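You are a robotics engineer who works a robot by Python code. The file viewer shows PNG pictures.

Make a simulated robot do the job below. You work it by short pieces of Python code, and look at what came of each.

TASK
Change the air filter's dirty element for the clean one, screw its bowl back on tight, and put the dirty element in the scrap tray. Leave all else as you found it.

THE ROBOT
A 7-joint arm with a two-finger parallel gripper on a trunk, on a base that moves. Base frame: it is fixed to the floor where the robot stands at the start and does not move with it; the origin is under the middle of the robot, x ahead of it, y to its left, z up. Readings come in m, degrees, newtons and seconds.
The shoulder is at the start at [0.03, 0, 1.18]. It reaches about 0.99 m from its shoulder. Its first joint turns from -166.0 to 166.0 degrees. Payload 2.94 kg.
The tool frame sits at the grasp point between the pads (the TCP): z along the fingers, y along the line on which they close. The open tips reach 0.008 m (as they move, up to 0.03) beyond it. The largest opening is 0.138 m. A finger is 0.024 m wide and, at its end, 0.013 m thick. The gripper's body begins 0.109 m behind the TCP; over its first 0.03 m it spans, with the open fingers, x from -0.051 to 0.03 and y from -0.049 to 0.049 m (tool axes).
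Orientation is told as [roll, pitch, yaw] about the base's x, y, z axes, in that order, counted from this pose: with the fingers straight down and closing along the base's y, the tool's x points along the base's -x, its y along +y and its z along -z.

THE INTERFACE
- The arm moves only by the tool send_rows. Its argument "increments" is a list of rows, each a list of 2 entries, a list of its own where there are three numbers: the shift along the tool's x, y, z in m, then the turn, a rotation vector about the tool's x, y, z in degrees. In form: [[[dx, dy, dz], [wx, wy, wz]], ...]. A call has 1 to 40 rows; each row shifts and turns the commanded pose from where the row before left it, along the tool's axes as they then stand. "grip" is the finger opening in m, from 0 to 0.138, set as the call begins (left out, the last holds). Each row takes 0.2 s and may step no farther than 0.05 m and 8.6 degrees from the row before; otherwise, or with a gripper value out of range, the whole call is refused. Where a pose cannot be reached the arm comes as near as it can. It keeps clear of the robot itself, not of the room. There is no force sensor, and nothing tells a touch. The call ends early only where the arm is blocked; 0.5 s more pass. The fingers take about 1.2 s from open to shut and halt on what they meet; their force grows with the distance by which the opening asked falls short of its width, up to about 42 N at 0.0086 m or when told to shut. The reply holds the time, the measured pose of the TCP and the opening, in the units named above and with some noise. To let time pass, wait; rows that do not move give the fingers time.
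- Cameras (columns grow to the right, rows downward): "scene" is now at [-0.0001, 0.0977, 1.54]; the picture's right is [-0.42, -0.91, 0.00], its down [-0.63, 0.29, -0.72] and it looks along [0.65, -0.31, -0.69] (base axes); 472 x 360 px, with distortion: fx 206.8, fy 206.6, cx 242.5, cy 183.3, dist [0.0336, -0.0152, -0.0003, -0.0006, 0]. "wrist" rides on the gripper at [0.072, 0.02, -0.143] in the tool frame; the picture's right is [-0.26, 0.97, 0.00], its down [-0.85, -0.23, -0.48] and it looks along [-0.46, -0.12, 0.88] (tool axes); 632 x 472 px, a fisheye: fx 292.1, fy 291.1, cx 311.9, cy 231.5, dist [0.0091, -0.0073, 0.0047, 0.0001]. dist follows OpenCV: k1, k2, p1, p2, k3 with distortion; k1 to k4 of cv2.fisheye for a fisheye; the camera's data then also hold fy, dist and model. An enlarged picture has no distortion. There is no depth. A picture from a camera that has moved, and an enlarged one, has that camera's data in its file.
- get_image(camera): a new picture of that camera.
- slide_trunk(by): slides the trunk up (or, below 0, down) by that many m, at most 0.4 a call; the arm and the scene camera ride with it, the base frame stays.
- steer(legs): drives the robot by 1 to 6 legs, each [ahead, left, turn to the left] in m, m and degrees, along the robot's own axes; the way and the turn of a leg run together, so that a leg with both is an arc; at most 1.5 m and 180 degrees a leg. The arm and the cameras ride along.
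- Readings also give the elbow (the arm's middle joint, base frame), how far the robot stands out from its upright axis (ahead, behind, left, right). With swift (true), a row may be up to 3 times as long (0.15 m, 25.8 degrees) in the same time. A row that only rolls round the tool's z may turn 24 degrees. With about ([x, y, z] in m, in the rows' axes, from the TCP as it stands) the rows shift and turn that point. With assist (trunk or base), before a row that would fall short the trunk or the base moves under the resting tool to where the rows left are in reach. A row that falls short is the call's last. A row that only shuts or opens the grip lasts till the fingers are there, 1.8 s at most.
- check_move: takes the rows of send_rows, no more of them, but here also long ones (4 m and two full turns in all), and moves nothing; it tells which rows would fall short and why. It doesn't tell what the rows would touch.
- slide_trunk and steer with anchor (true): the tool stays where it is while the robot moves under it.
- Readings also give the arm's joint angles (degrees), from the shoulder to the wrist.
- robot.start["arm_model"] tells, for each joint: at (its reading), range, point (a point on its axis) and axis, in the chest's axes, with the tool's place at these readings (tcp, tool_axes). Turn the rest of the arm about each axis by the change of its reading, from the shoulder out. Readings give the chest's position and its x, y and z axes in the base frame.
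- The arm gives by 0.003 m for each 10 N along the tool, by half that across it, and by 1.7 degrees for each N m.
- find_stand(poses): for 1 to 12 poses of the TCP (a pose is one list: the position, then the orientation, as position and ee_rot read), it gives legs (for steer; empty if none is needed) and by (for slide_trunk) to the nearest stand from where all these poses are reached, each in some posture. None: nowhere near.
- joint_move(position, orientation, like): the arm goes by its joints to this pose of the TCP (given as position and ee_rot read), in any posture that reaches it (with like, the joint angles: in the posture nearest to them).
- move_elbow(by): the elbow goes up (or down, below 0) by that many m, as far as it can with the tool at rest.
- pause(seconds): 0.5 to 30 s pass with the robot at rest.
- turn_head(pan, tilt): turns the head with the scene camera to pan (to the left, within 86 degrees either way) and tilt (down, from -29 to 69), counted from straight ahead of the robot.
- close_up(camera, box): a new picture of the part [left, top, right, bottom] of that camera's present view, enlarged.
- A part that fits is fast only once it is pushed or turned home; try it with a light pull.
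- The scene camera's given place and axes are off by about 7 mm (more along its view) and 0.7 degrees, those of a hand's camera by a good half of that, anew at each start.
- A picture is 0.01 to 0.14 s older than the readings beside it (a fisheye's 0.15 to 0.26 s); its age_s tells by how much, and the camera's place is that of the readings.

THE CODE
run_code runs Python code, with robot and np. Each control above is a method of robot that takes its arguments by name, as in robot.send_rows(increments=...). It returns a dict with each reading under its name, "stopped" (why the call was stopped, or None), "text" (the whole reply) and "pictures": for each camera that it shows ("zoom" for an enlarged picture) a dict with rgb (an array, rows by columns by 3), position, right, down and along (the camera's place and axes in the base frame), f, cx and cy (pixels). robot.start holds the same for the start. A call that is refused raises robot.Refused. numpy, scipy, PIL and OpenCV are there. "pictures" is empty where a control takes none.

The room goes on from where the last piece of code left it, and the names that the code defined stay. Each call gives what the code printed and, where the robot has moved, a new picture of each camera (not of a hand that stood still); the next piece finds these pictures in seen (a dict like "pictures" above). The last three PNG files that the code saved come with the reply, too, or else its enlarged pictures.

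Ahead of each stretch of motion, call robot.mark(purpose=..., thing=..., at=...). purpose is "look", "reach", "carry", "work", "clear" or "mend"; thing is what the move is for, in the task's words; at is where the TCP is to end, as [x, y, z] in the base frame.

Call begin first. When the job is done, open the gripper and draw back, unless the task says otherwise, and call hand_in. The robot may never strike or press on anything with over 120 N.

Request:
begin()

```text
The code runs in /workdir/runs/start0.
t: 0.0
position: [0.189, -0.2982, 1.0592]
ee_rot: [0.0, 0.1, 0.0]
width: 0.1381
joint angles: [6.7, 5.6, -57.7, 128.2, 6.2, 49.0, -68.4]
elbow: [0.0798, -0.0342, 1.5378]
trunk travel left (down, up): [-0.4, 0.054]
robot x, y, heading: [0.0025, -0.0021, 0.0]
stands out: [0.283, 0.283, 0.283, 0.393]
chest position: [-0.0001, 0.001, 1.1803]
chest axes: [[1.0, 0.0, 0.0], [0.0, 1.0, 0.0], [0.0, 0.0, 1.0]]
head pan, tilt: [-25.0, 43.7]
at 0 s; pictures: scene, wrist
```

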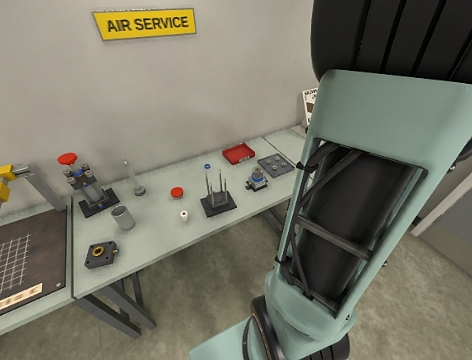

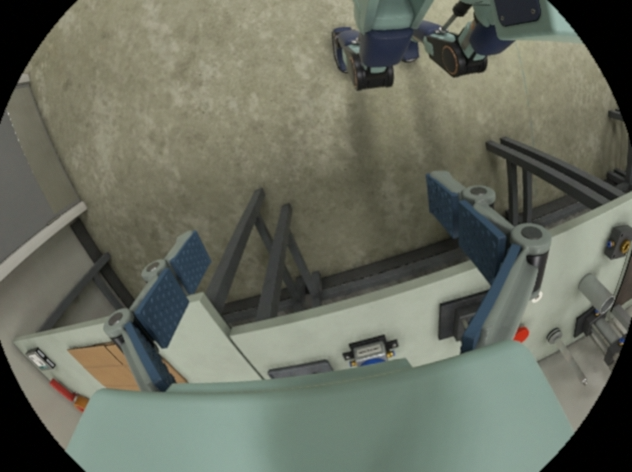

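```python
from PIL import Image
import json
print({k:(v if k!='pictures' else None) for k,v in robot.start.items() if k!='text'})
for k,v in robot.start['pictures'].items():
    print(k,{a:b for a,b in v.items() if a!='rgb'})
r=robot.close_up(camera='scene',box=[40,130,190,260])
r=robot.close_up(camera='scene',box=[160,130,310,240])
```

```text
{'stopped': None, 't': 0.0, 'position': [0.189, -0.2982, 1.0592], 'ee_rot': [0.0, 0.1, 0.0], 'width': 0.1381, 'joint angles': [6.7, 5.6, -57.7, 128.2, 6.2, 49.0, -68.4], 'elbow': [0.0798, -0.0342, 1.5378], 'trunk travel left (down, up)': [-0.4, 0.054], 'robot x, y, heading': [0.0025, -0.0021, 0.0], 'stands out': [0.283, 0.283, 0.283, 0.393], 'chest position': [-0.0001, 0.001, 1.1803], 'chest axes': [[1.0, 0.0, 0.0], [0.0, 1.0, 0.0], [0.0, 0.0, 1.0]], 'head pan, tilt': [-25.0, 43.7], 'pictures': None, 'arm_model': {'at': [6.74, 5.56, -57.67, 128.22, 6.24, 48.98, -68.39], 'range': [[-164.0, 164.0], [-84.0, 118.0], [-147.0, 147.0], [2.0, 147.0], [-164.0, 164.0], [-115.0, 115.0], [-172.0, 172.0]], 'point': [[0.03, 0.0, -0.14], [0.03, 0.0, 0.0], [0.0404, -0.0012, 0.1075], [0.0794, -0.0349, 0.3565], [0.1221, -0.1329, 0.3086], [0.1883, -0.2998, 0.1524], [0.1883, -0.2997, 0.0824]], 'axis': [[0.0, 0.0, -1.0], [0.1174, 0.9931, 0.0], [0.0963, -0.0114, 0.9953], [0.8979, 0.4324, -0.0819], [0.2778, -0.7012, -0.6566], [0.9297, 0.3683, 0.0], [-0.0001, 0.0002, -1.0]], 'slides': [False, False, False, False, False, False, False], 'tcp': [0.1882, -0.2997, -0.1196], 'tool_axes': [[-1.0, -0.0001, 0.0001], [-0.0001, 1.0, 0.0002], [-0.0001, 0.0002, -1.0]]}}
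scene {'position': array([-1.00e-04,  9.77e-02,  1.54e+00]), 'right': array([-0.4228, -0.9062,  0.    ]), 'down': array([-0.6265,  0.2923, -0.7226]), 'along': array([ 0.6548, -0.3055, -0.6913]), 'f': 206.8, 'cx': 242.5, 'cy': 183.3, 'fy': 206.6, 'dist': array([ 0.0336, -0.0152, -0.0003, -0.0006,  0.    ]), 'model': 'radial', 'age_s': 0.075}
wrist {'position': array([ 0.1155, -0.2796,  1.2039]), 'right': array([0.2622, 0.965 , 0.0014]), 'down': array([ 0.8485, -0.2313,  0.4758]), 'along': array([ 0.4595, -0.1236, -0.8796]), 'f': 292.1, 'cx': 311.9, 'cy': 231.5, 'fy': 291.1, 'dist': array([ 0.0091, -0.0073,  0.0047,  0.0001]), 'model': 'fisheye', 'age_s': 0.231}
at 0 s; pictures: 002_zoom.png, 003_zoom.png
```

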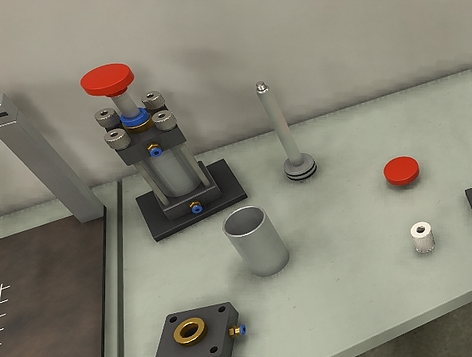

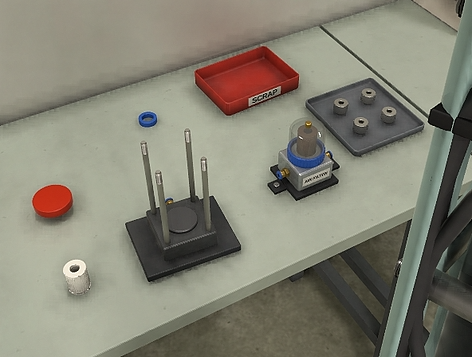

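```python
r1=robot.close_up(camera='scene',box=[238,158,278,198])
r2=robot.close_up(camera='scene',box=[165,198,205,232])
r3=robot.close_up(camera='wrist',box=[320,310,420,385])
for r in (r1,r2,r3): print({k:{a:b for a,b in v.items() if a!='rgb'} for k,v in r['pictures'].items()})
```

```text
{'zoom': {'position': array([-1.00e-04,  9.77e-02,  1.54e+00]), 'right': array([-0.4228, -0.9062,  0.    ]), 'down': array([-0.6265,  0.2923, -0.7226]), 'along': array([ 0.6548, -0.3055, -0.6913]), 'f': 1844.1, 'cx': 98.0, 'cy': 225.8, 'age_s': 0.075}}
{'zoom': {'position': array([-1.00e-04,  9.77e-02,  1.54e+00]), 'right': array([-0.4228, -0.9062,  0.    ]), 'down': array([-0.6265,  0.2923, -0.7226]), 'along': array([ 0.6548, -0.3055, -0.6913]), 'f': 2174.5, 'cx': 837.4, 'cy': -154.1, 'age_s': 0.075}}
{'zoom': {'position': array([ 0.1155, -0.2796,  1.2039]), 'right': array([0.2622, 0.965 , 0.0014]), 'down': array([ 0.8485, -0.2313,  0.4758]), 'along': array([ 0.4595, -0.1236, -0.8796]), 'f': 1575.3, 'cx': -45.2, 'cy': -384.1, 'age_s': 0.231}}
at 0 s; pictures: 004_zoom.png, 005_zoom.png, 006_zoom.png
```

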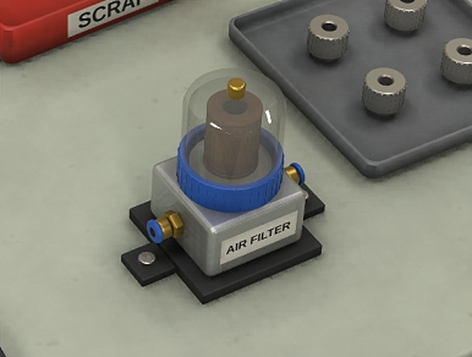

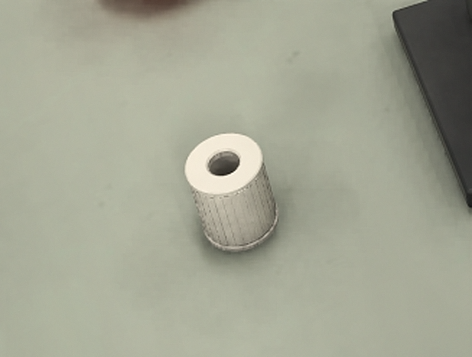

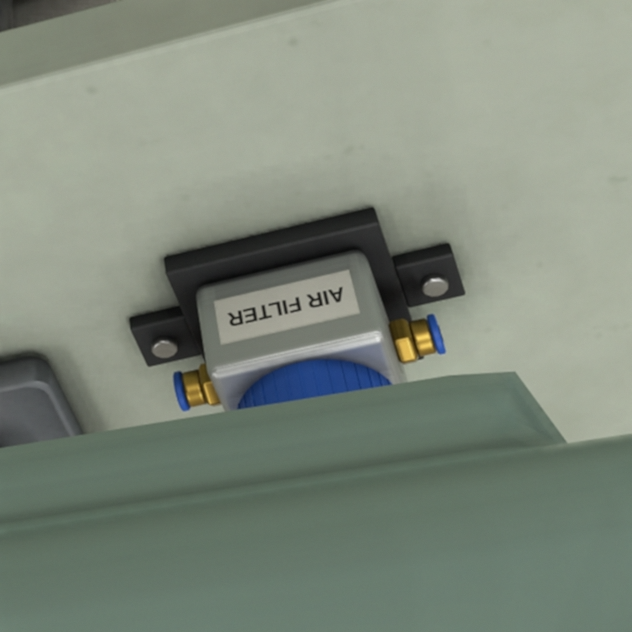

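```python
import cv2
from scipy.spatial.transform import Rotation as Rot
def ray(p,u,v):
    if 'dist' in p and p.get('model')=='fisheye':
        K=np.array([[p['f'],0,p['cx']],[0,p['fy'],p['cy']],[0,0,1]])
        x,y=cv2.fisheye.undistortPoints(np.array([[[u,v]]],float),K,np.array(p['dist'],float))[0,0]
    elif 'dist' in p:
        K=np.array([[p['f'],0,p['cx']],[0,p['fy'],p['cy']],[0,0,1]])
        x,y=cv2.undistortPoints(np.array([[[u,v]]],float),K,np.array(p['dist'],float))[0,0]
    else:
        x=(u-p['cx'])/p['f'];y=(v-p['cy'])/p['f']
    d=x*np.array(p['right'])+y*np.array(p['down'])+np.array(p['along'])
    return np.array(p['position'],float),d/np.linalg.norm(d)
def proj(p,X):
    d=np.array(X,float)-p['position']
    c=np.array([d@p['right'],d@p['down'],d@p['along']])
    if 'dist' in p:
        K=np.array([[p['f'],0,p['cx']],[0,p['fy'],p['cy']],[0,0,1]])
        if p.get('model')=='fisheye':
            return cv2.fisheye.projectPoints(c.reshape(1,1,3),np.zeros(3),np.zeros(3),K,np.array(p['dist'],float))[0].ravel()
        return cv2.projectPoints(c.reshape(1,1,3),np.zeros(3),np.zeros(3),K,np.array(p['dist'],float))[0].ravel()
    return np.array([p['cx']+p['f']*c[0]/c[2],p['cy']+p['f']*c[1]/c[2]])
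def tri(rays):
    A=np.zeros((3,3));b=np.zeros(3)
    for o,d in rays:
        M=np.eye(3)-np.outer(d,d);A+=M;b+=M@o
    X=np.linalg.solve(A,b)
    return X,[float(np.linalg.norm(np.cross(X-o,d))) for o,d in rays]
def onz(p,u,v,z):
    o,d=ray(p,u,v);return o+d*(z-o[2])/d[2]
np.set_printoptions(precision=4,suppress=True)
S1=r1['pictures']['zoom'];S2=r2['pictures']['zoom'];W1=r3['pictures']['zoom']
for n,a,b in [('bolt',(146,258),(435,286)),('port',(154,231),(440,334)),('lab tl',(221,243),(360,315)),('lab tr',(297,211),(221,345)),('lab br',(296,233),(214,300)),('lab bl',(223,265),(349,269)),('plate fl',(202,296),(374,209)),('plate fr',(322,246),(165,258))]:
    print(n,tri([ray(S1,*a),ray(W1,*b)]))
r4=robot.close_up(camera='wrist',box=[480,240,600,360])
```

```text
bolt (array([ 0.6578, -0.2384,  0.8017]), [0.0048543814988024426, 0.004854381498802043])
port (array([ 0.6563, -0.2421,  0.8228]), [0.004805184526808146, 0.004805184526807901])
lab tl (array([ 0.6273, -0.2689,  0.8296]), [0.0037262941099450164, 0.0037262941099449266])
lab tr (array([ 0.6339, -0.3204,  0.8272]), [0.00405531966709182, 0.004055319667091955])
lab br (array([ 0.6325, -0.3204,  0.8101]), [0.004886552446202593, 0.004886552446202769])
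lab bl (array([ 0.6237, -0.269 ,  0.8141]), [0.004814197503888424, 0.004814197503888169])
plate fl (array([ 0.6207, -0.2551,  0.7954]), [0.006878837800924888, 0.006878837800924928])
plate fr (array([ 0.629 , -0.3367,  0.7931]), [0.007017930177954784, 0.007017930177954687])
at 0 s; pictures: 007_zoom.png
```

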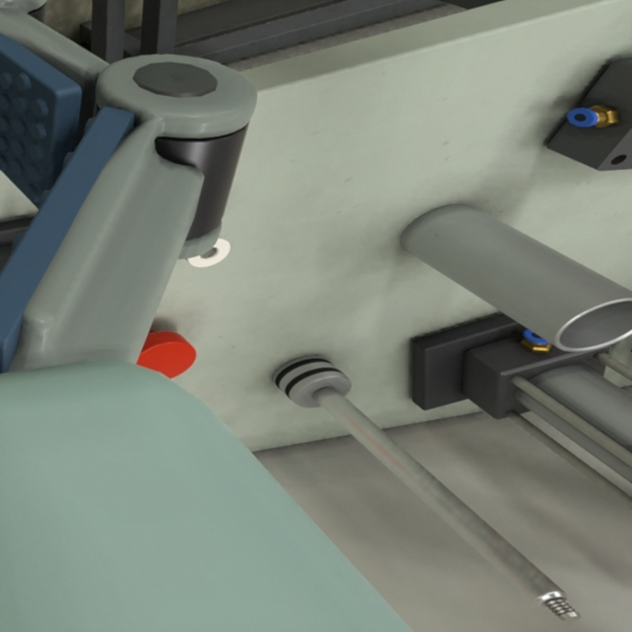

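```python
W2=r4['pictures']['zoom']
print('elem top',tri([ray(S2,224,162),ray(W2,209,252)]))
S0=robot.start['pictures']['scene']
zb=0.79
print('elem base',onz(S2,242,226,zb))
for n,uv,z in [('tray',(239,153),zb+.005),('tray fl',(232,165),zb),('tray fr',(255,155),zb),('tray bl',(223,152),zb+.02),('grey tray',(276,166),zb),('rods',(218,205),zb),('redknob',(177,192),zb+.02),('blue ring',(207,167),zb),('edge1',(73,297),zb),('edge2',(290,197),zb),('wall1',(130,178),zb),('wall2',(262,137),zb),('tube',(127,225),zb),('piston',(140,192),zb)]:
    print(n,onz(S0,*uv,z))
for z in (0.88,0.89,0.9,0.91):
    print('nub',onz(S1,236,83,z))
r5=robot.close_up(camera='scene',box=[195,160,245,225])
r6=robot.close_up(camera='scene',box=[215,135,300,185])
```

```text
elem top (array([0.591 , 0.0928, 0.8434]), [0.005043645707003296, 0.005043645707003177])
elem base [0.6063 0.0919 0.79  ]
tray [ 0.9591 -0.3261  0.795 ]
tray fl [ 0.8747 -0.2435  0.79  ]
tray fr [ 0.9051 -0.409   0.79  ]
tray bl [ 0.9901 -0.234   0.81  ]
grey tray [ 0.7593 -0.4689  0.79  ]
rods [ 0.6247 -0.0661  0.79  ]
redknob [0.7706 0.0903 0.81  ]
blue ring [ 0.9181 -0.1071  0.79  ]
edge1 [0.4548 0.5005 0.79  ]
edge2 [ 0.5238 -0.4035  0.79  ]
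wall1 [1.0012 0.2932 0.79  ]
wall2 [ 1.0691 -0.5482  0.79  ]
tube [0.6848 0.3254 0.79  ]
piston [0.8693 0.256  0.79  ]
nub [ 0.6976 -0.3136  0.88  ]
nub [ 0.6871 -0.3074  0.89  ]
nub [ 0.6765 -0.3011  0.9   ]
nub [ 0.6659 -0.2949  0.91  ]
at 0 s; pictures: 008_zoom.png, 009_zoom.png
```

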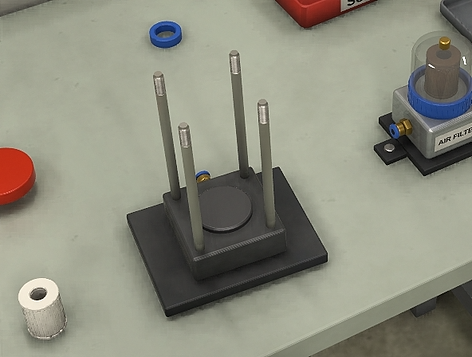

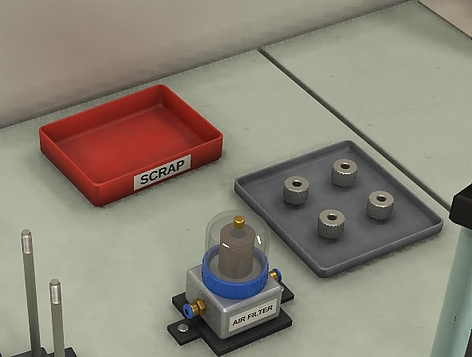

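```python
for tilt in (0,-15,-25):
    poses=[[0.66,-0.293,0.865,0,0,0],[0.66,-0.293,0.99,0,0,0],[0.6,0.09,0.83,0,0,0],[0.95,-0.32,0.84,0,tilt,0],[0.95,-0.32,0.9,0,tilt,0]]
    r=robot.find_stand(poses=poses);print(tilt,r['text'])
r7=robot.close_up(camera='wrist',box=[300,0,520,110])
r8=robot.close_up(camera='scene',box=[50,180,330,360])
```

```text
0 legs: [[0.3, -0.3, 0.0]]
by: 0.0
-15 legs: [[0.3, -0.225, 0.0]]
by: 0.0
-25 legs: [[0.3, -0.075, 0.0]]
by: 0.0
at 0 s; pictures: scene, wrist, 013_zoom.png, 014_zoom.png
```

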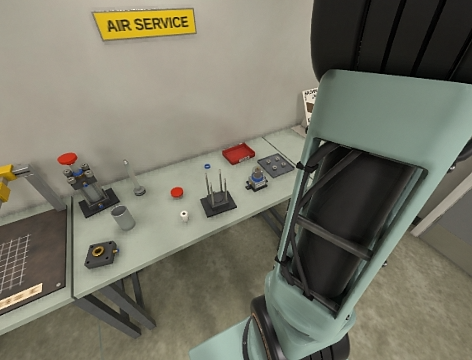

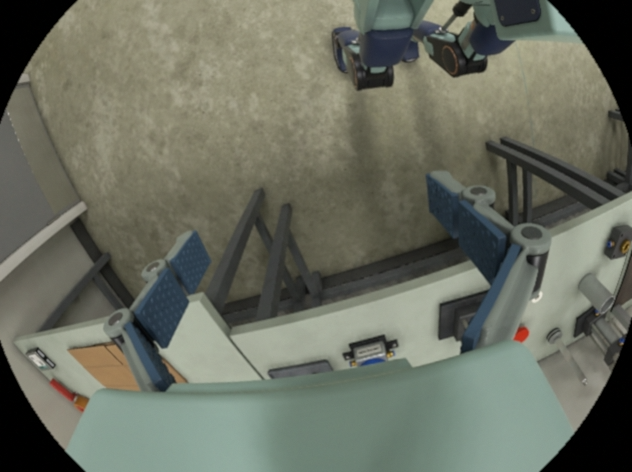

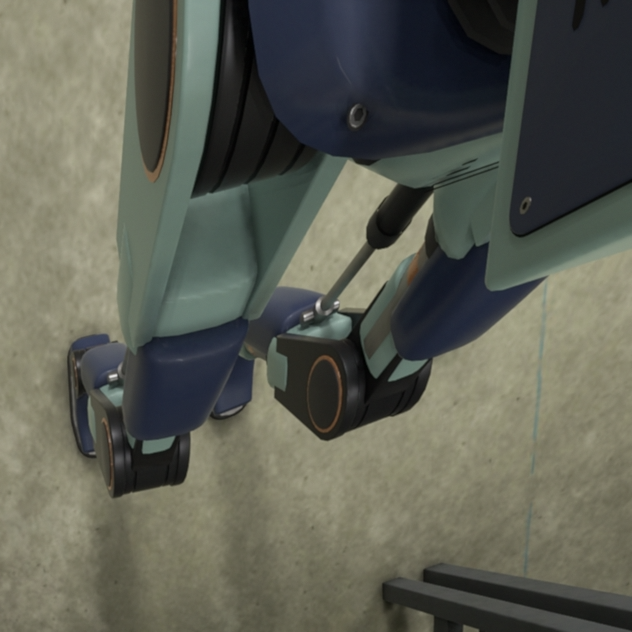

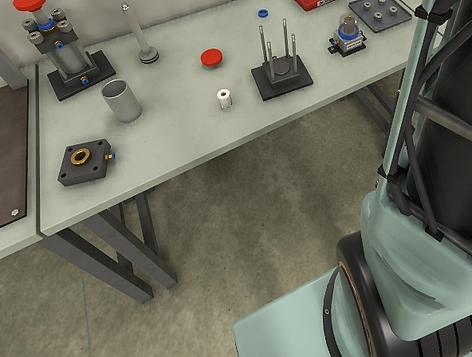

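```python
print(onz(W1,0,90,zb),onz(W1,315,3,zb))
W0=robot.start['pictures']['wrist']
for uv in [(260,190),(286,205),(318,272),(490,143),(503,139)]: print(uv,onz(W0,*uv,0))
AM=robot.start['arm_model']
q0=np.array(AM['at']);PT=np.array(AM['point']);AX=np.array(AM['axis']);AX/=np.linalg.norm(AX,axis=1)[:,None]
RNG=np.array(AM['range'])
def fk(q):
    R=np.eye(3);t=np.zeros(3);pts=[]
    for i in range(7):
        pts.append(R@PT[i]+t)
        Ri=Rot.from_rotvec(AX[i]*np.radians(q[i]-q0[i])).as_matrix()
        t=t+R@(PT[i]-Ri@PT[i]);R=R@Ri
    return R@np.array(AM['tcp'])+t,R@np.array(AM['tool_axes']).T,np.array(pts)
R0=np.diag([-1.,1,-1])
def Rof(rpy): return Rot.from_euler('xyz',rpy,degrees=True).as_matrix()@R0
def rpyof(R): return Rot.from_matrix(R@R0.T).as_euler('xyz',degrees=True)
from scipy.optimize import least_squares
def ik(p,R,qs,chest,w=1e-4):
    def f(q):
        a,b,_=fk(q)
        return np.r_[a+chest-p,0.3*Rot.from_matrix(b@R.T).as_rotvec(),w*np.radians(q-qs)]
    s=least_squares(f,np.clip(qs,RNG[:,0]+.01,RNG[:,1]-.01),bounds=(RNG[:,0],RNG[:,1]))
    return s.x,np.linalg.norm(s.fun[:6])
ch=np.array([0.21,-0.22,1.18])
q=q0.copy()
for p,rpy in [([0.5,-0.42,1.05],[0,0,0]),([0.66,-0.293,1.0],[0,0,0]),([0.66,-0.293,0.87],[0,0,0]),([0.93,-0.32,0.835],[0,-15,0]),([0.6,0.09,0.83],[0,0,0])]:
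    q,e=ik(np.array(p),Rof(rpy),q,ch);print(q.round(0),e,fk(q)[2][3]+ch)
```

```text
[ 0.5215 -0.3726  0.79  ] [ 0.5107 -0.2578  0.79  ]
(260, 190) [ 0.4823 -0.6152  0.    ]
(286, 205) [ 0.5829 -0.5253  0.    ]
(318, 272) [ 0.9801 -0.4806  0.    ]
(490, 143) [0.5091 0.4736 0.    ]
(503, 139) [0.5008 0.5527 0.    ]
[ -8.   4. -47. 131.   4.  47. -41.] 5.728961468630919e-08 [ 0.2903 -0.2379  1.5376]
[-18.  24. -34. 116.  19.  45. -26.] 2.8251656184349654e-08 [ 0.4122 -0.1828  1.4958]
[ -8.  40. -21. 117.  29.  28. -35.] 4.15457547670958e-08 [ 0.4937 -0.1971  1.4366]
[ -1.  67. -19.  66.  32.  37. -28.] 1.0315850081129735e-07 [ 0.5834 -0.2248  1.2933]
[-58.  50. -22. 106.  34.  31.  13.] 9.024076826350638e-08 [0.4065 0.0244 1.3881]
at 0 s; pictures: none, as the robot has not moved
```

```python
def show(r):
    print({k:r[k] for k in ('stopped','t','position','ee_rot','width','joint angles','elbow','robot x, y, heading','chest position') if k in r})
robot.mark(purpose='reach',thing="air filter's bowl",at=[0.66,-0.293,0.87])
r=robot.steer(legs=[[0.2,-0.21,0]]);show(r);last=r
print(r['text'])
```

```text
{'stopped': None, 't': 2.5, 'position': [0.3903, -0.5054, 1.0612], 'ee_rot': [0.0, 0.0, 0.4], 'width': 0.1381, 'joint angles': [6.8, 5.6, -57.7, 128.2, 6.3, 49.0, -68.4], 'elbow': [0.2802, -0.2413, 1.5386], 'robot x, y, heading': [0.199, -0.2073, 0.4], 'chest position': [0.2007, -0.2078, 1.1797]}
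t: 2.5
position: [0.3903, -0.5054, 1.0612]
ee_rot: [0.0, 0.0, 0.4]
width: 0.1381
joint angles: [6.8, 5.6, -57.7, 128.2, 6.3, 49.0, -68.4]
elbow: [0.2802, -0.2413, 1.5386]
trunk travel left (down, up): [-0.4, 0.054]
robot x, y, heading: [0.199, -0.2073, 0.4]
stands out: [0.283, 0.283, 0.283, 0.392]
chest position: [0.2007, -0.2078, 1.1797]
chest axes: [[1.0, 0.0055, 0.0002], [-0.0055, 1.0, -0.0003], [-0.0002, 0.0003, 1.0]]
head pan, tilt: [-25.0, 43.7]
at 2 s; pictures: scene, wrist
```

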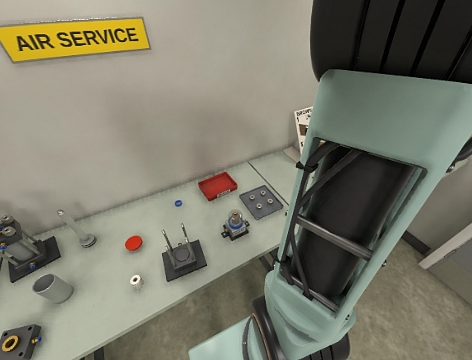

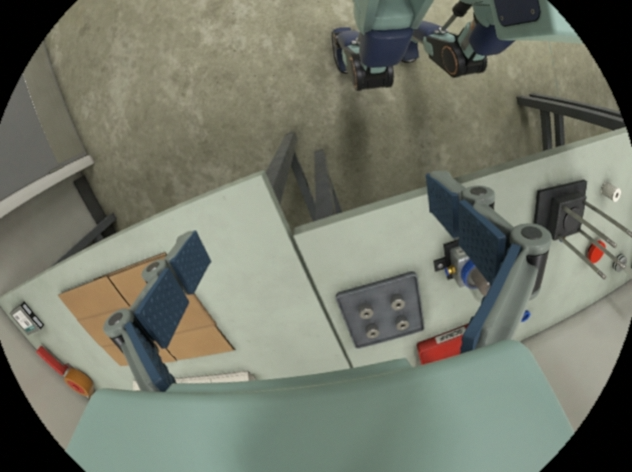

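```python
SB=seen['scene'];WB=seen['wrist']
def zoom(cam,box):
    return robot.close_up(camera=cam,box=[int(round(b)) for b in box])['pictures']['zoom']
S3=zoom('scene',[212,205,260,243])
S4=zoom('scene',[114,264,160,300])
W3=zoom('wrist',[560,150,632,222])
```

```text
at 2 s; pictures: 018_zoom.png, 019_zoom.png, 020_zoom.png
```

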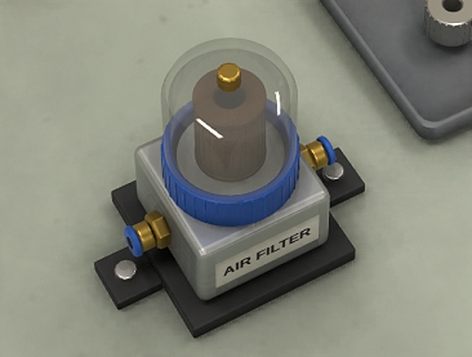

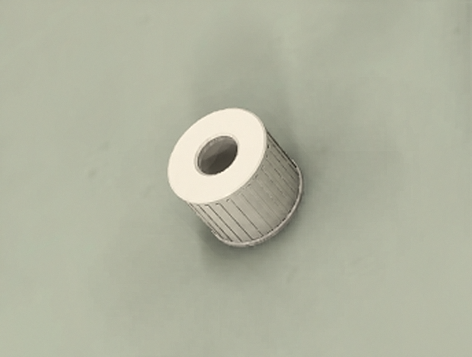

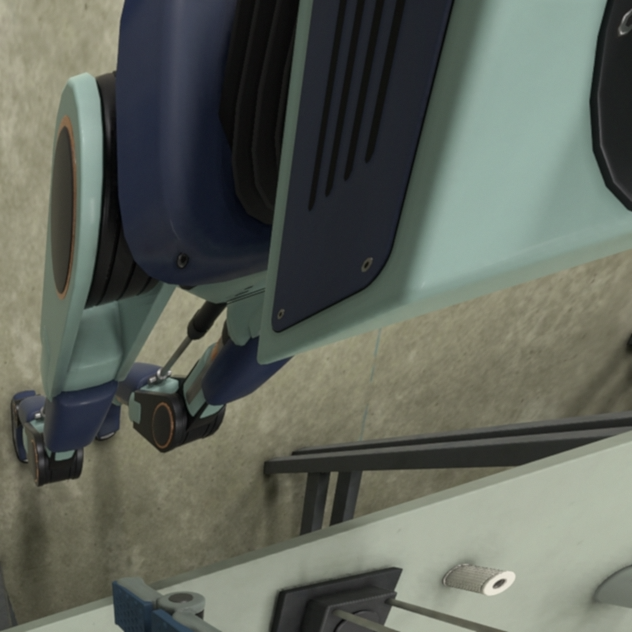

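```python
obs={'boltL':[(S1,146,258),(W1,435,286),(S3,125,269)],
'boltR':[(W1,164,348),(S3,334,172)],
'port':[(S1,154,231),(W1,440,334),(S3,133,239)],
'tl':[(S1,221,243),(W1,360,315),(S3,216,264)],
'tr':[(S1,297,211),(W1,221,345),(S3,320,215)],
'br':[(S1,296,233),(W1,214,300),(S3,319,239)],
'bl':[(S1,223,265),(W1,349,269),(S3,217,287)],
'nub':[(S1,236,83),(S3,229,73)],
'elem':[(S2,224,162),(W2,209,252),(S4,217,155),(W3,499,582)]}
for n,o in obs.items():
    X,e=tri([ray(*a) for a in o]);print(n,X,np.round(e,4))
    so=[a for a in o if a[0] in (S1,S2,S3,S4)] if False else [a for a in o if a[0]['position'][2]>1.4]
    if len(so)>1: print('   scene only',tri([ray(*a) for a in so]))
```

```text
boltL [ 0.6594 -0.2387  0.8007] [0.0046 0.0052 0.0007]
   scene only (array([ 0.6516, -0.2362,  0.8148]), [0.0002803339629804158, 0.0002803339629803221])
boltR [ 0.6733 -0.3455  0.7915] [0.0014 0.0014]
port [ 0.6586 -0.2429  0.8215] [0.0042 0.0054 0.0012]
   scene only (array([ 0.653 , -0.2415,  0.8323]), [0.00030546083256516093, 0.0003054608325649923])
tl [ 0.6283 -0.2693  0.829 ] [0.0035 0.004  0.0006]
   scene only (array([ 0.623 , -0.2672,  0.839 ]), [0.0003194703170572446, 0.00031947031705725955])
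tr [ 0.6336 -0.3204  0.8274] [0.0041 0.004  0.0001]
   scene only (array([ 0.6254, -0.316 ,  0.8414]), [0.0005001933876187809, 0.0005001933876188455])
br [ 0.633  -0.3203  0.8098] [0.0049 0.0049 0.0004]
   scene only (array([ 0.6229, -0.3148,  0.8274]), [0.00017607429089707812, 0.0001760742908969033])
bl [ 0.6269 -0.2695  0.812 ] [0.0045 0.0053 0.0013]
   scene only (array([ 0.6201, -0.2668,  0.8254]), [0.000489615485529738, 0.0004896154855298758])
nub [ 0.6516 -0.2872  0.9229] [0.0007 0.0007]
   scene only (array([ 0.6516, -0.2872,  0.9229]), [0.0006998698074709044, 0.000699869807470974])
elem [0.5875 0.0917 0.8461] [0.0057 0.0047 0.005  0.0062]
   scene only (array([0.5921, 0.091 , 0.8488]), [0.0005769312579599583, 0.0005769312579597828])
at 2 s; pictures: none, as the robot has not moved
```

```python
from scipy.interpolate import CubicSpline, PchipInterpolator
CMD={'p':np.array(last['position'],float),'R':Rof([0,0,0.33]),'rpy':np.array([0,0,0.33])}
LOG=[]
def rows_from(poses):
    p,R=CMD['p'],CMD['R'];rows=[]
    for pp,RR in poses:
        rows.append([[float(x) for x in R.T@(pp-p)],[float(x) for x in np.degrees(Rot.from_matrix(R.T@RR).as_rotvec())]])
        p,R=pp,RR
    return rows
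def plan(wps,v=0.04,w=8.0,ease=True):
    # wps: list of [x,y,z,roll,pitch,yaw] (yaw unwrapped); a smooth path through them
    P=np.array([np.r_[CMD['p'],CMD['rpy']]]+[np.array(a,float) for a in wps])
    d=np.array([max(np.linalg.norm(b[:3]-a[:3])/v,np.linalg.norm(b[3:]-a[3:])/w,1e-3) for a,b in zip(P[:-1],P[1:])])
    s=np.r_[0,np.cumsum(d)]
    f=PchipInterpolator(s,P) if len(P)>2 else (lambda x:P[0]+np.outer(x/s[-1],P[1]-P[0]))
    ss=np.linspace(0,s[-1],600);Q=f(ss)
    dl=np.maximum(np.linalg.norm(np.diff(Q[:,:3],axis=0),axis=1)/v,np.linalg.norm(np.diff(Q[:,3:],axis=0),axis=1)/w)
    L=np.r_[0,np.cumsum(dl)]
    n=max(1,int(np.ceil(L[-1]-1e-6)))
    if ease and n>=3:
        n+=1;wt=np.ones(n);wt[0]=wt[-1]=0.5
    else: wt=np.ones(n)
    u=np.cumsum(wt)/wt.sum()*L[-1]
    return f(np.interp(u,L,ss))
def run(Q,grip=None,check=False,extra=0,**kw):
    global last
    poses=[(q[:3],Rof(q[3:])) for q in Q]
    rows=rows_from(poses)+[[[0,0,0],[0,0,0]]]*extra
    if check:
        r=robot.check_move(increments=rows);print(len(rows),r['text']);return r
    if grip is not None: kw['grip']=grip
    r=robot.send_rows(increments=rows,**kw)
    CMD['p'],CMD['R']=poses[-1];CMD['rpy']=np.array(Q[-1][3:]);last=r;LOG.append(r)
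    Rm=Rof(r['ee_rot'])
    print('rows',len(rows),'stopped',r['stopped'],'t',r['t'],'pos',r['position'],'rot',r['ee_rot'],'w',r['width'],'q',r['joint angles'])
    print('   err mm',np.round((np.array(r['position'])-CMD['p'])*1000,1),'rot err',np.round(np.degrees(Rot.from_matrix(Rm@CMD['R'].T).as_rotvec()),2),'chest',r['chest position'])
    return r
def go(wps,grip=None,check=False,v=0.04,w=8.0,extra=0,ease=True,**kw):
    return run(plan(wps,v,w,ease),grip,check,extra,**kw)
go([[0.60,-0.345,1.02,0,0,-110]],check=True)
r=go([[0.60,-0.345,1.02,0,0,-110]],grip=0.095)
print(r.keys(), r['pictures'].keys())
```

```text
15 every row is in reach
rows 15 stopped None t 5.9 pos [0.5991, -0.3454, 1.0192] rot [-0.1, -0.4, -110.3] w 0.0944 q [-28.9, 25.2, -58.5, 120.8, 28.4, 49.1, 64.2]
   err mm [-0.9 -0.4 -0.8] rot err [-0.34  0.23 -0.3 ] chest [0.2001, -0.2083, 1.1804]
dict_keys(['stopped', 'text', 't', 'position', 'ee_rot', 'width', 'joint angles', 'elbow', "joints allow a turn about the tool's z of", 'trunk travel left (down, up)', 'robot x, y, heading', 'stands out', 'chest position', 'chest axes', 'head pan, tilt', 'pictures']) dict_keys([])
at 6 s; pictures: scene, wrist
```

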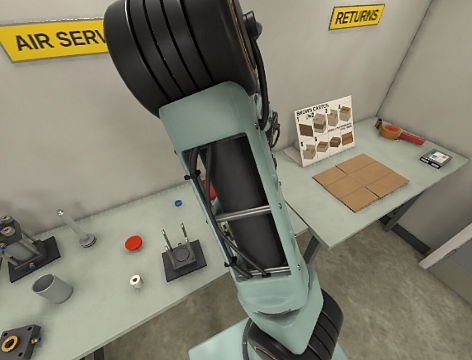

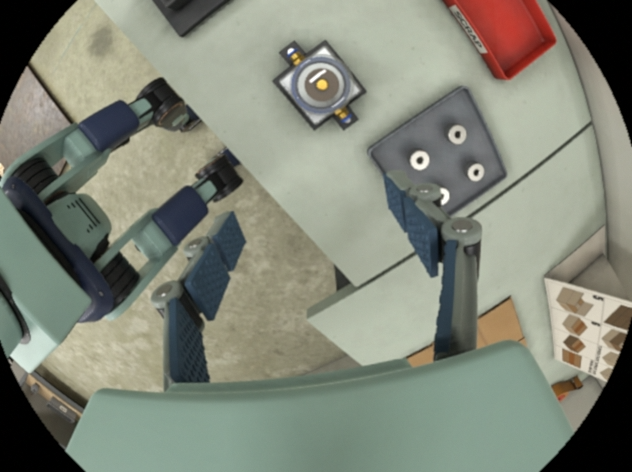

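```python
print(last['text'])
WC=seen['wrist'];print(WC['position'])
W5=zoom('wrist',[265,28,379,142])
W6=zoom('wrist',[420,0,580,120])
```

```text
t: 5.9
position: [0.5991, -0.3454, 1.0192]
ee_rot: [-0.1, -0.4, -110.3]
width: 0.0944
joint angles: [-28.9, 25.2, -58.5, 120.8, 28.4, 49.1, 64.2]
elbow: [0.3929, -0.1507, 1.4982]
joints allow a turn about the tool's z of: [140.0, -260.0]
trunk travel left (down, up): [-0.4, 0.054]
robot x, y, heading: [0.1993, -0.2076, 0.4]
stands out: [0.468, 0.283, 0.283, 0.283]
chest position: [0.2001, -0.2083, 1.1804]
chest axes: [[1.0, 0.0055, -0.0002], [-0.0055, 1.0, -0.0002], [0.0002, 0.0002, 1.0]]
head pan, tilt: [-25.0, 43.7]
[ 0.6439 -0.2835  1.1617]
at 6 s; pictures: 024_zoom.png, 025_zoom.png
```

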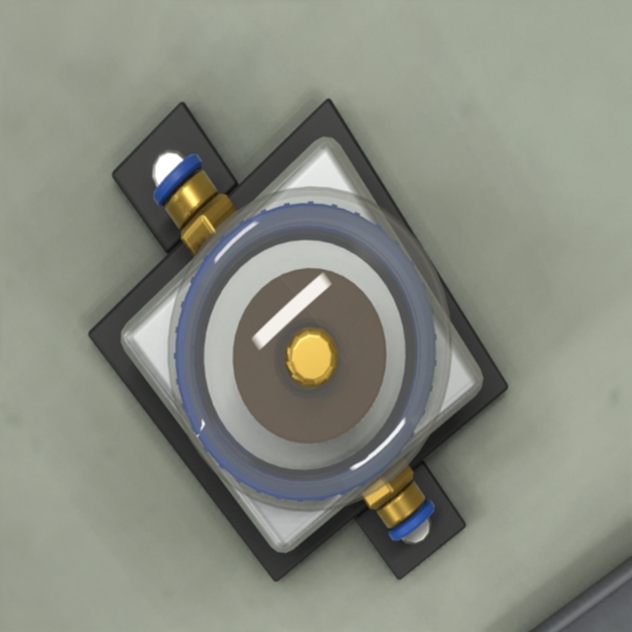

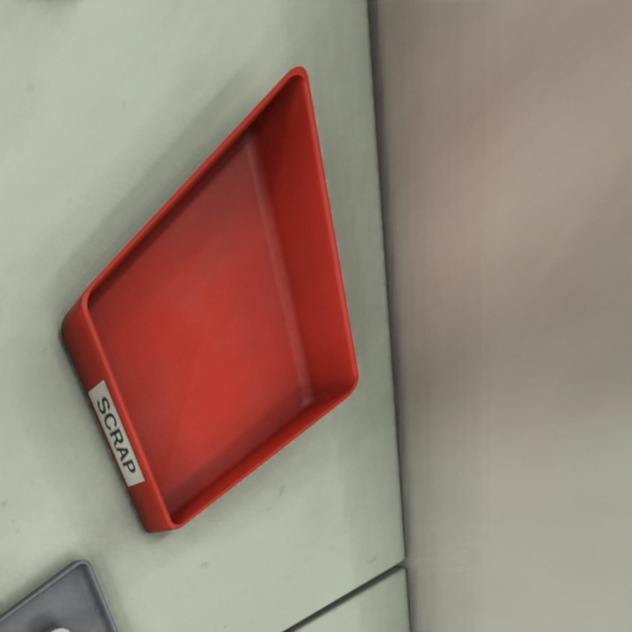

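```python
print(onz(W5,312,357,0.915), tri([ray(W5,312,357),ray(S3,229,73),ray(S1,236,83)]))
go([[0.658,-0.290,0.965,0,0,-195]],check=True)
r=go([[0.658,-0.290,0.965,0,0,-195]])
print(r["joints allow a turn about the tool's z of"])
```

```text
[ 0.6513 -0.2876  0.915 ] (array([ 0.6512, -0.2872,  0.9233]), [0.00029169818109921506, 0.0005656579201967784, 0.0008432776478376541])
12 every row is in reach
rows 12 stopped None t 8.7 pos [0.6576, -0.2923, 0.9648] rot [0.2, 0.1, 165.1] w 0.0944 q [-39.0, 47.3, -66.3, 115.0, 53.8, 56.1, 139.9]
   err mm [-0.4 -2.3 -0.2] rot err [-0.22 -0.05  0.1 ] chest [0.2, -0.2081, 1.1793]
[40.0, -360.0]
at 9 s; pictures: scene, wrist
```

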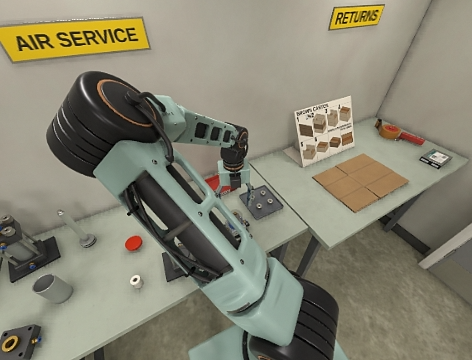

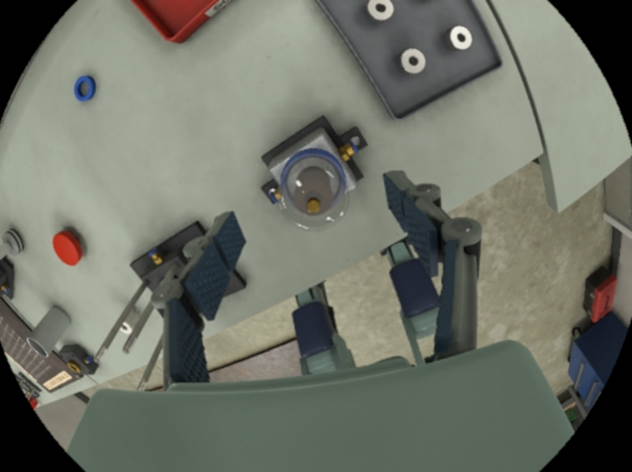

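```python
WD=seen['wrist'];print(WD['position'],last['elbow'])
W7=zoom('wrist',[250,110,374,234])
W8=zoom('wrist',[330,0,510,125])
```

```text
[ 0.723  -0.328   1.1069] [0.4629, -0.059, 1.4145]
at 9 s; pictures: 029_zoom.png, 030_zoom.png
```

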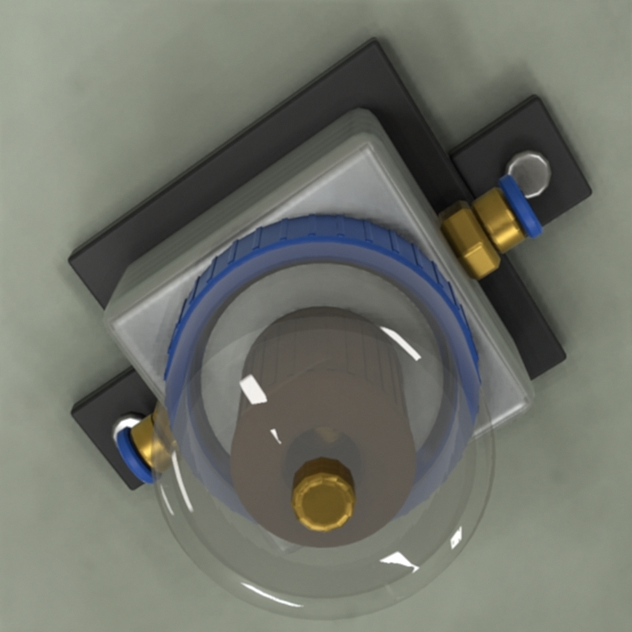

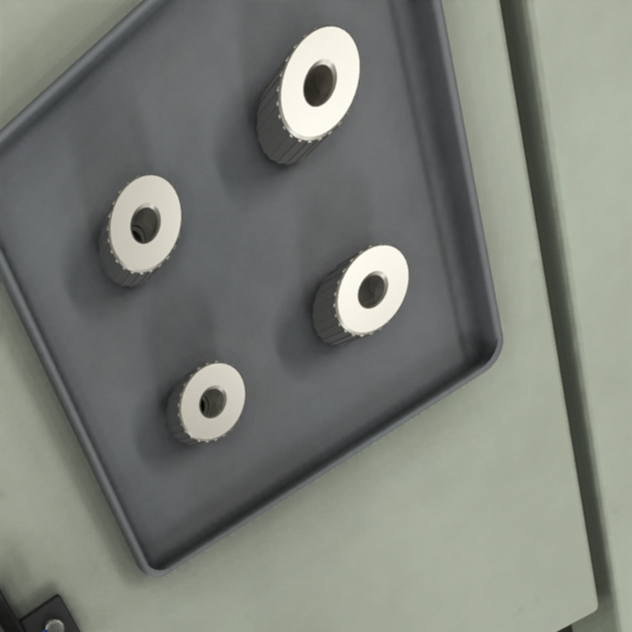

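```python
S5=r6['pictures']['zoom'];S6=r5['pictures']['zoom']
OBS={
'pFL':[(W5,89,333),(W1,377,222),(S3,192,331),(S1,202,296)],
'pFR':[(W5,277,581),(W7,566,355),(W1,166,271),(S3,355,254),(S1,322,246)],
'pBL':[(W5,331,99),(W7,69,258),(S3,110,193),(S1,128,208)],
'pBR':[(W5,508,386),(W7,375,38)],
'tLF':[(W5,112,176),(W7,133,489),(W1,454,255),(S3,116,302),(S1,142,280)],
'tLB':[(W5,182,102),(W7,71,411),(W1,465,293),(S3,95,263),(S1,121,256)],
'tRF':[(W5,400,579),(W7,592,192),(W1,131,329),(S3,366,187),(S1,325,205)],
'tRB':[(W5,466,523),(W7,537,95),(W1,148,366),(S3,340,148)],
'boltR':[(W1,164,348),(S3,334,172),(W7,529,173)],
'boltL':obs['boltL'],'tl':obs['tl'],'tr':obs['tr'],'br':obs['br'],'bl':obs['bl'],
'nub':[(S1,236,83),(S3,229,73),(W5,312,357),(W7,323,501)],
'elem':obs['elem'],
'nBL':[(W8,145,223),(S5,296,184),(WC,457,134),(WB,402,325)],
'nBR':[(W8,320,82),(S5,344,166),(WC,476,172),(WB,373,333)],
'nFR':[(W8,373,290),(S5,380,199),(WB,366,313)],
'nFL':[(W8,213,402),(S5,331,217),(WC,419,160),(WB,398,304)],
}
def camR(p): 
    M=np.array([p['right'],p['down'],p['along']],float).T
    U,_,V=np.linalg.svd(M);return U@V
def vkey(p): return tuple(np.round(np.r_[p['position'],p['along']],2)) 
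def group(p,views):
    for i,v in enumerate(views):
        if np.linalg.norm(v['position']-p['position'])<0.004 and np.linalg.norm(v['along']-p['along'])<0.01 and np.linalg.norm(v['right']-p['right'])<0.01: return i
    views.append(p);return len(views)-1
def BA(OBS,verbose=True):
    names=list(OBS);views=[];data=[]
    for j,n in enumerate(names):
        for p,u,v in OBS[n]:
            o,d=ray(p,u,v);Rc=camR(p)
            data.append((j,group(p,views),int(p['position'][2]>1.45),o,Rc,Rc.T@d,(1.5 if 'dist' not in p else 0.7)/p['f']+0.0004,n))
    X0=np.array([tri([ray(*a) for a in OBS[n]])[0] for n in names])
    nv=len(views)
    def f(x):
        m=x[:12].reshape(2,6);vv=x[12:12+6*nv].reshape(nv,6);X=x[12+6*nv:].reshape(-1,3)
        res=[m[0,:3]/0.003,m[0,3:]/0.005,m[1,:3]/0.006,m[1,3:]/0.009,(vv[:,:3]/0.0008).ravel(),(vv[:,3:]/0.0025).ravel()]
        Rm=Rot.from_rotvec(m[:,3:]).as_matrix();Rv=Rot.from_rotvec(vv[:,3:]).as_matrix()
        for j,k,c,o,Rc,dc,sg,n in data:
            oo=o+Rc@m[c,:3]+vv[k,:3];d=Rv[k]@Rc@Rm[c]@dc
            e=X[j]-oo;e/=np.linalg.norm(e)
            res.append((e-d)/sg)
        return np.concatenate(res)
    s=least_squares(f,np.r_[np.zeros(12+6*nv),X0.ravel()],loss='soft_l1',f_scale=2,x_scale=0.001)
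    x=s.x;m=x[:12].reshape(2,6);X=x[12+6*nv:].reshape(-1,3)
    C=np.linalg.inv(s.jac.T@s.jac);sd=np.sqrt(np.diag(C))
    if verbose:
        print('cost',s.cost,'n',len(data));print('wrist',m[0,:3]*1000,np.degrees(m[0,3:]),'sd',sd[:3]*1000,np.degrees(sd[3:6]));print('scene',m[1,:3]*1000,np.degrees(m[1,3:]))
        rr=s.fun[12+6*nv:].reshape(-1,3)
        for j,n in enumerate(names): print(n,X[j],(sd[12+6*nv+3*j:][:3]*1000).round(1),[round(float(np.linalg.norm(rr[i])),1) for i,d in enumerate(data) if d[0]==j])
    return m,dict(zip(names,X)),views,x[12:12+6*nv].reshape(nv,6)
MM,XX,VIEWS,VV=BA(OBS)
def fix(p,useview=True):
    c=int(p['position'][2]>1.45);Rc=camR(p);q=dict(p)
    vs=list(VIEWS);k=group(p,vs);v=VV[k] if (k<len(VV) and useview) else np.zeros(6)
    q['position']=p['position']+Rc@MM[c,:3]+v[:3]
    R=Rot.from_rotvec(v[3:]).as_matrix()@Rc@Rot.from_rotvec(MM[c,3:]).as_matrix()
    q['right'],q['down'],q['along']=R.T
    return q
print('plate centre',(XX['pFL']+XX['pFR']+XX['pBL']+XX['pBR'])/4)
```

```text
cost 19.139640738130357 n 75
wrist [-0.6662  0.5785  0.6906] [-0.1056  0.1123 -0.2641] sd [1.2537 1.7918 2.5519] [0.1548 0.1591 0.2084]
scene [-6.1831  2.6695 -4.8138] [-0.3455  0.5008 -0.0283]
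pFL [ 0.6072 -0.251   0.8053] [1.1 1.1 3.6] [0.6, 0.8, 0.3, 0.3]
pFR [ 0.6124 -0.3303  0.8056] [1.  0.9 3.6] [0.2, 0.5, 0.8, 0.6, 0.6]
pBL [ 0.6863 -0.2456  0.8059] [1.2 1.3 3.7] [1.1, 0.7, 1.4, 0.8]
pBR [ 0.6916 -0.3245  0.8063] [1.2 1.1 4.7] [0.4, 0.3]
tLF [ 0.6334 -0.2272  0.8043] [1.1 1.2 3.5] [0.3, 0.4, 0.8, 0.6, 0.3]
tLB [ 0.6565 -0.2253  0.8034] [1.2 1.3 3.6] [0.5, 0.2, 0.7, 0.4, 0.4]
tRF [ 0.6419 -0.3501  0.8048] [1.  1.  3.6] [0.2, 0.4, 0.2, 0.4, 0.2]
tRB [ 0.6653 -0.3483  0.8047] [1.1 1.  3.7] [0.3, 0.2, 0.2, 0.6]
boltR [ 0.6528 -0.3399  0.8075] [1.1 1.  3.6] [0.1, 0.3, 0.1]
boltL [ 0.6457 -0.2357  0.8066] [2.2 1.3 4.1] [0.3, 0.3, 0.3]
tl [ 0.6148 -0.2658  0.8353] [2.1 1.2 3.9] [1.0, 0.5, 0.2]
tr [ 0.6187 -0.3158  0.835 ] [2.2 1.2 4. ] [0.5, 0.3, 0.1]
br [ 0.6181 -0.3157  0.8173] [2.2 1.2 4. ] [0.4, 0.2, 0.3]
bl [ 0.6137 -0.266   0.8179] [2.2 1.2 4. ] [1.0, 0.5, 0.9]
nub [ 0.6493 -0.2874  0.9128] [1.  1.  3.3] [0.9, 0.9, 0.4, 0.2]
elem [0.5863 0.0939 0.8427] [2.7 2.5 4.3] [0.4, 0.7, 0.3, 0.8]
nBL [ 0.7621 -0.423   0.8261] [1.7 1.5 4.3] [0.6, 1.0, 0.8, 0.2]
nBR [ 0.7651 -0.482   0.8279] [1.9 1.8 4.2] [0.7, 1.2, 0.9, 0.6]
nFR [ 0.706  -0.4866  0.8263] [1.5 1.6 4. ] [0.3, 1.1, 0.3]
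nFL [ 0.702  -0.4267  0.8259] [1.4 1.3 4. ] [0.7, 1.0, 1.0, 0.1]
plate centre [ 0.6494 -0.2879  0.8058]
at 9 s; pictures: none, as the robot has not moved
```

```python
from PIL import ImageDraw
FC=np.array([0.6493,-0.2877])
def overlay(p,circles,name,scale=1,pts=(),useview=True):
    q=fix(p,useview);im=Image.fromarray(p['rgb']).resize((p['rgb'].shape[1]*scale,p['rgb'].shape[0]*scale),Image.LANCZOS);d=ImageDraw.Draw(im)
    for (c,z,rad,col) in circles:
        for a in np.linspace(0,2*np.pi,90):
            u,v=(proj(q,[c[0]+rad*np.cos(a),c[1]+rad*np.sin(a),z])+0.5)*scale-0.5
            d.ellipse([u-.7,v-.7,u+.7,v+.7],fill=col)
    for X in pts:
        u,v=(proj(q,X)+0.5)*scale-0.5;d.line([u-4,v,u+4,v],fill='red');d.line([u,v-4,u,v+4],fill='red')
    im.save(name)
def rz(p,u,v,c=FC):
    # where the ray passes nearest to the vertical axis c / intersects a cylinder
    o,d=ray(fix(p),u,v);t=-((o[:2]-c)@d[:2])/(d[:2]@d[:2]);return o+t*d
print('housing top corners',tri([ray(fix(W5),327,143),ray(fix(W7),112,320),ray(fix(S3),139,152)]),tri([ray(fix(W5),476,381),ray(fix(W7),368,145)]),tri([ray(fix(W5),128,339),ray(fix(S3),203,256),ray(fix(W1),381,338)]))
C=[(FC,0.858,0.030,'yellow'),(FC,0.843,0.030,'red'),(FC,0.885,0.017,'lime'),(FC,0.895,0.027,'cyan')]
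overlay(W7,C,'o1.png');overlay(S3,C,'o2.png',2);overlay(S1,C,'o3.png',2)
```

```text
housing top corners (array([ 0.6766, -0.256 ,  0.8421]), [0.0006191729176425114, 0.0003305738543292214, 0.00036677224998365863]) (array([ 0.6805, -0.315 ,  0.8446]), [6.492059157973403e-05, 6.49205915797201e-05]) (array([ 0.6172, -0.2607,  0.8433]), [0.000647194346055027, 0.0011660466771429277, 0.0007663753185619593])
at 9 s; pictures: o1.png, o2.png, o3.png
```

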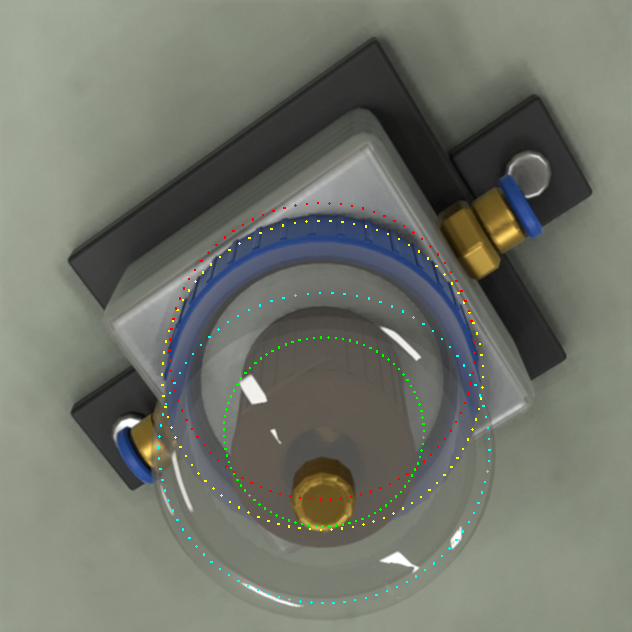

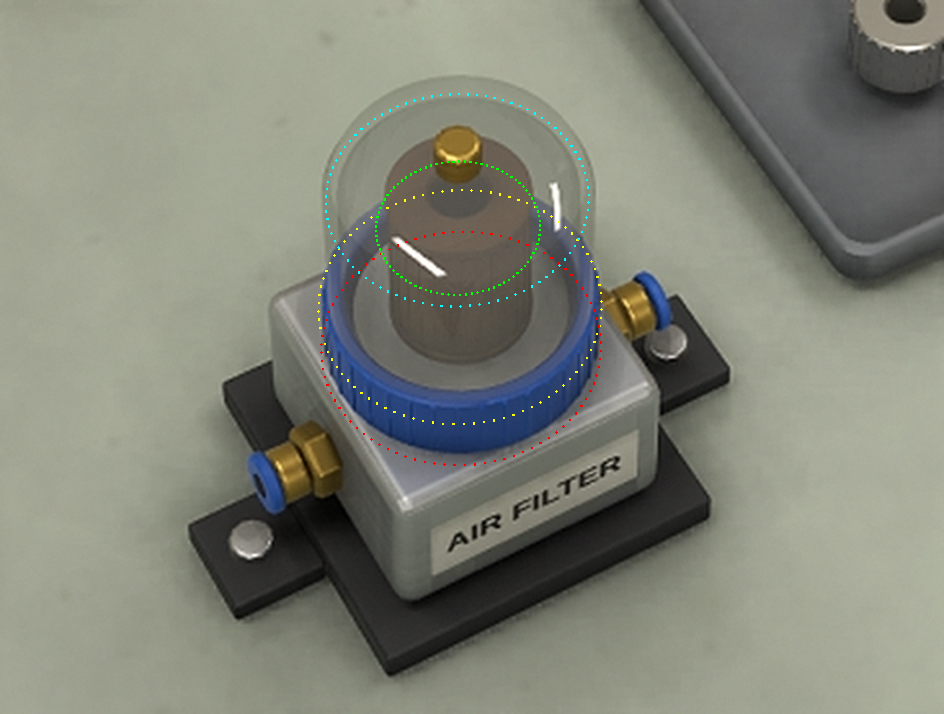

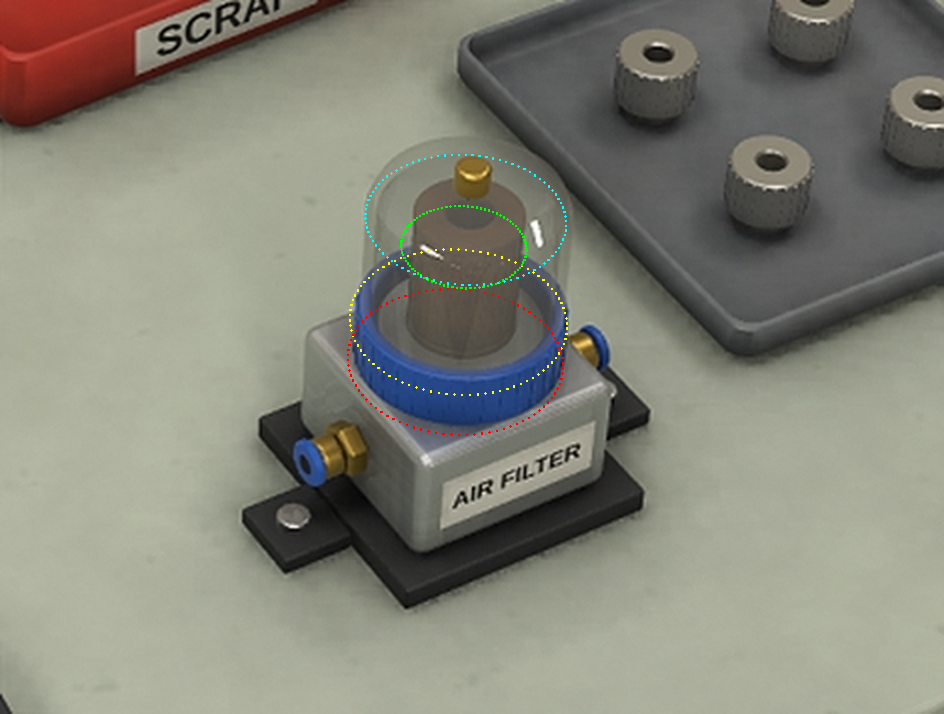

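```python
Z1=zoom('wrist',[170,195,270,295]);Z2=zoom('wrist',[360,160,460,260])
```

```text
at 9 s; pictures: 031_zoom.png, 032_zoom.png
```

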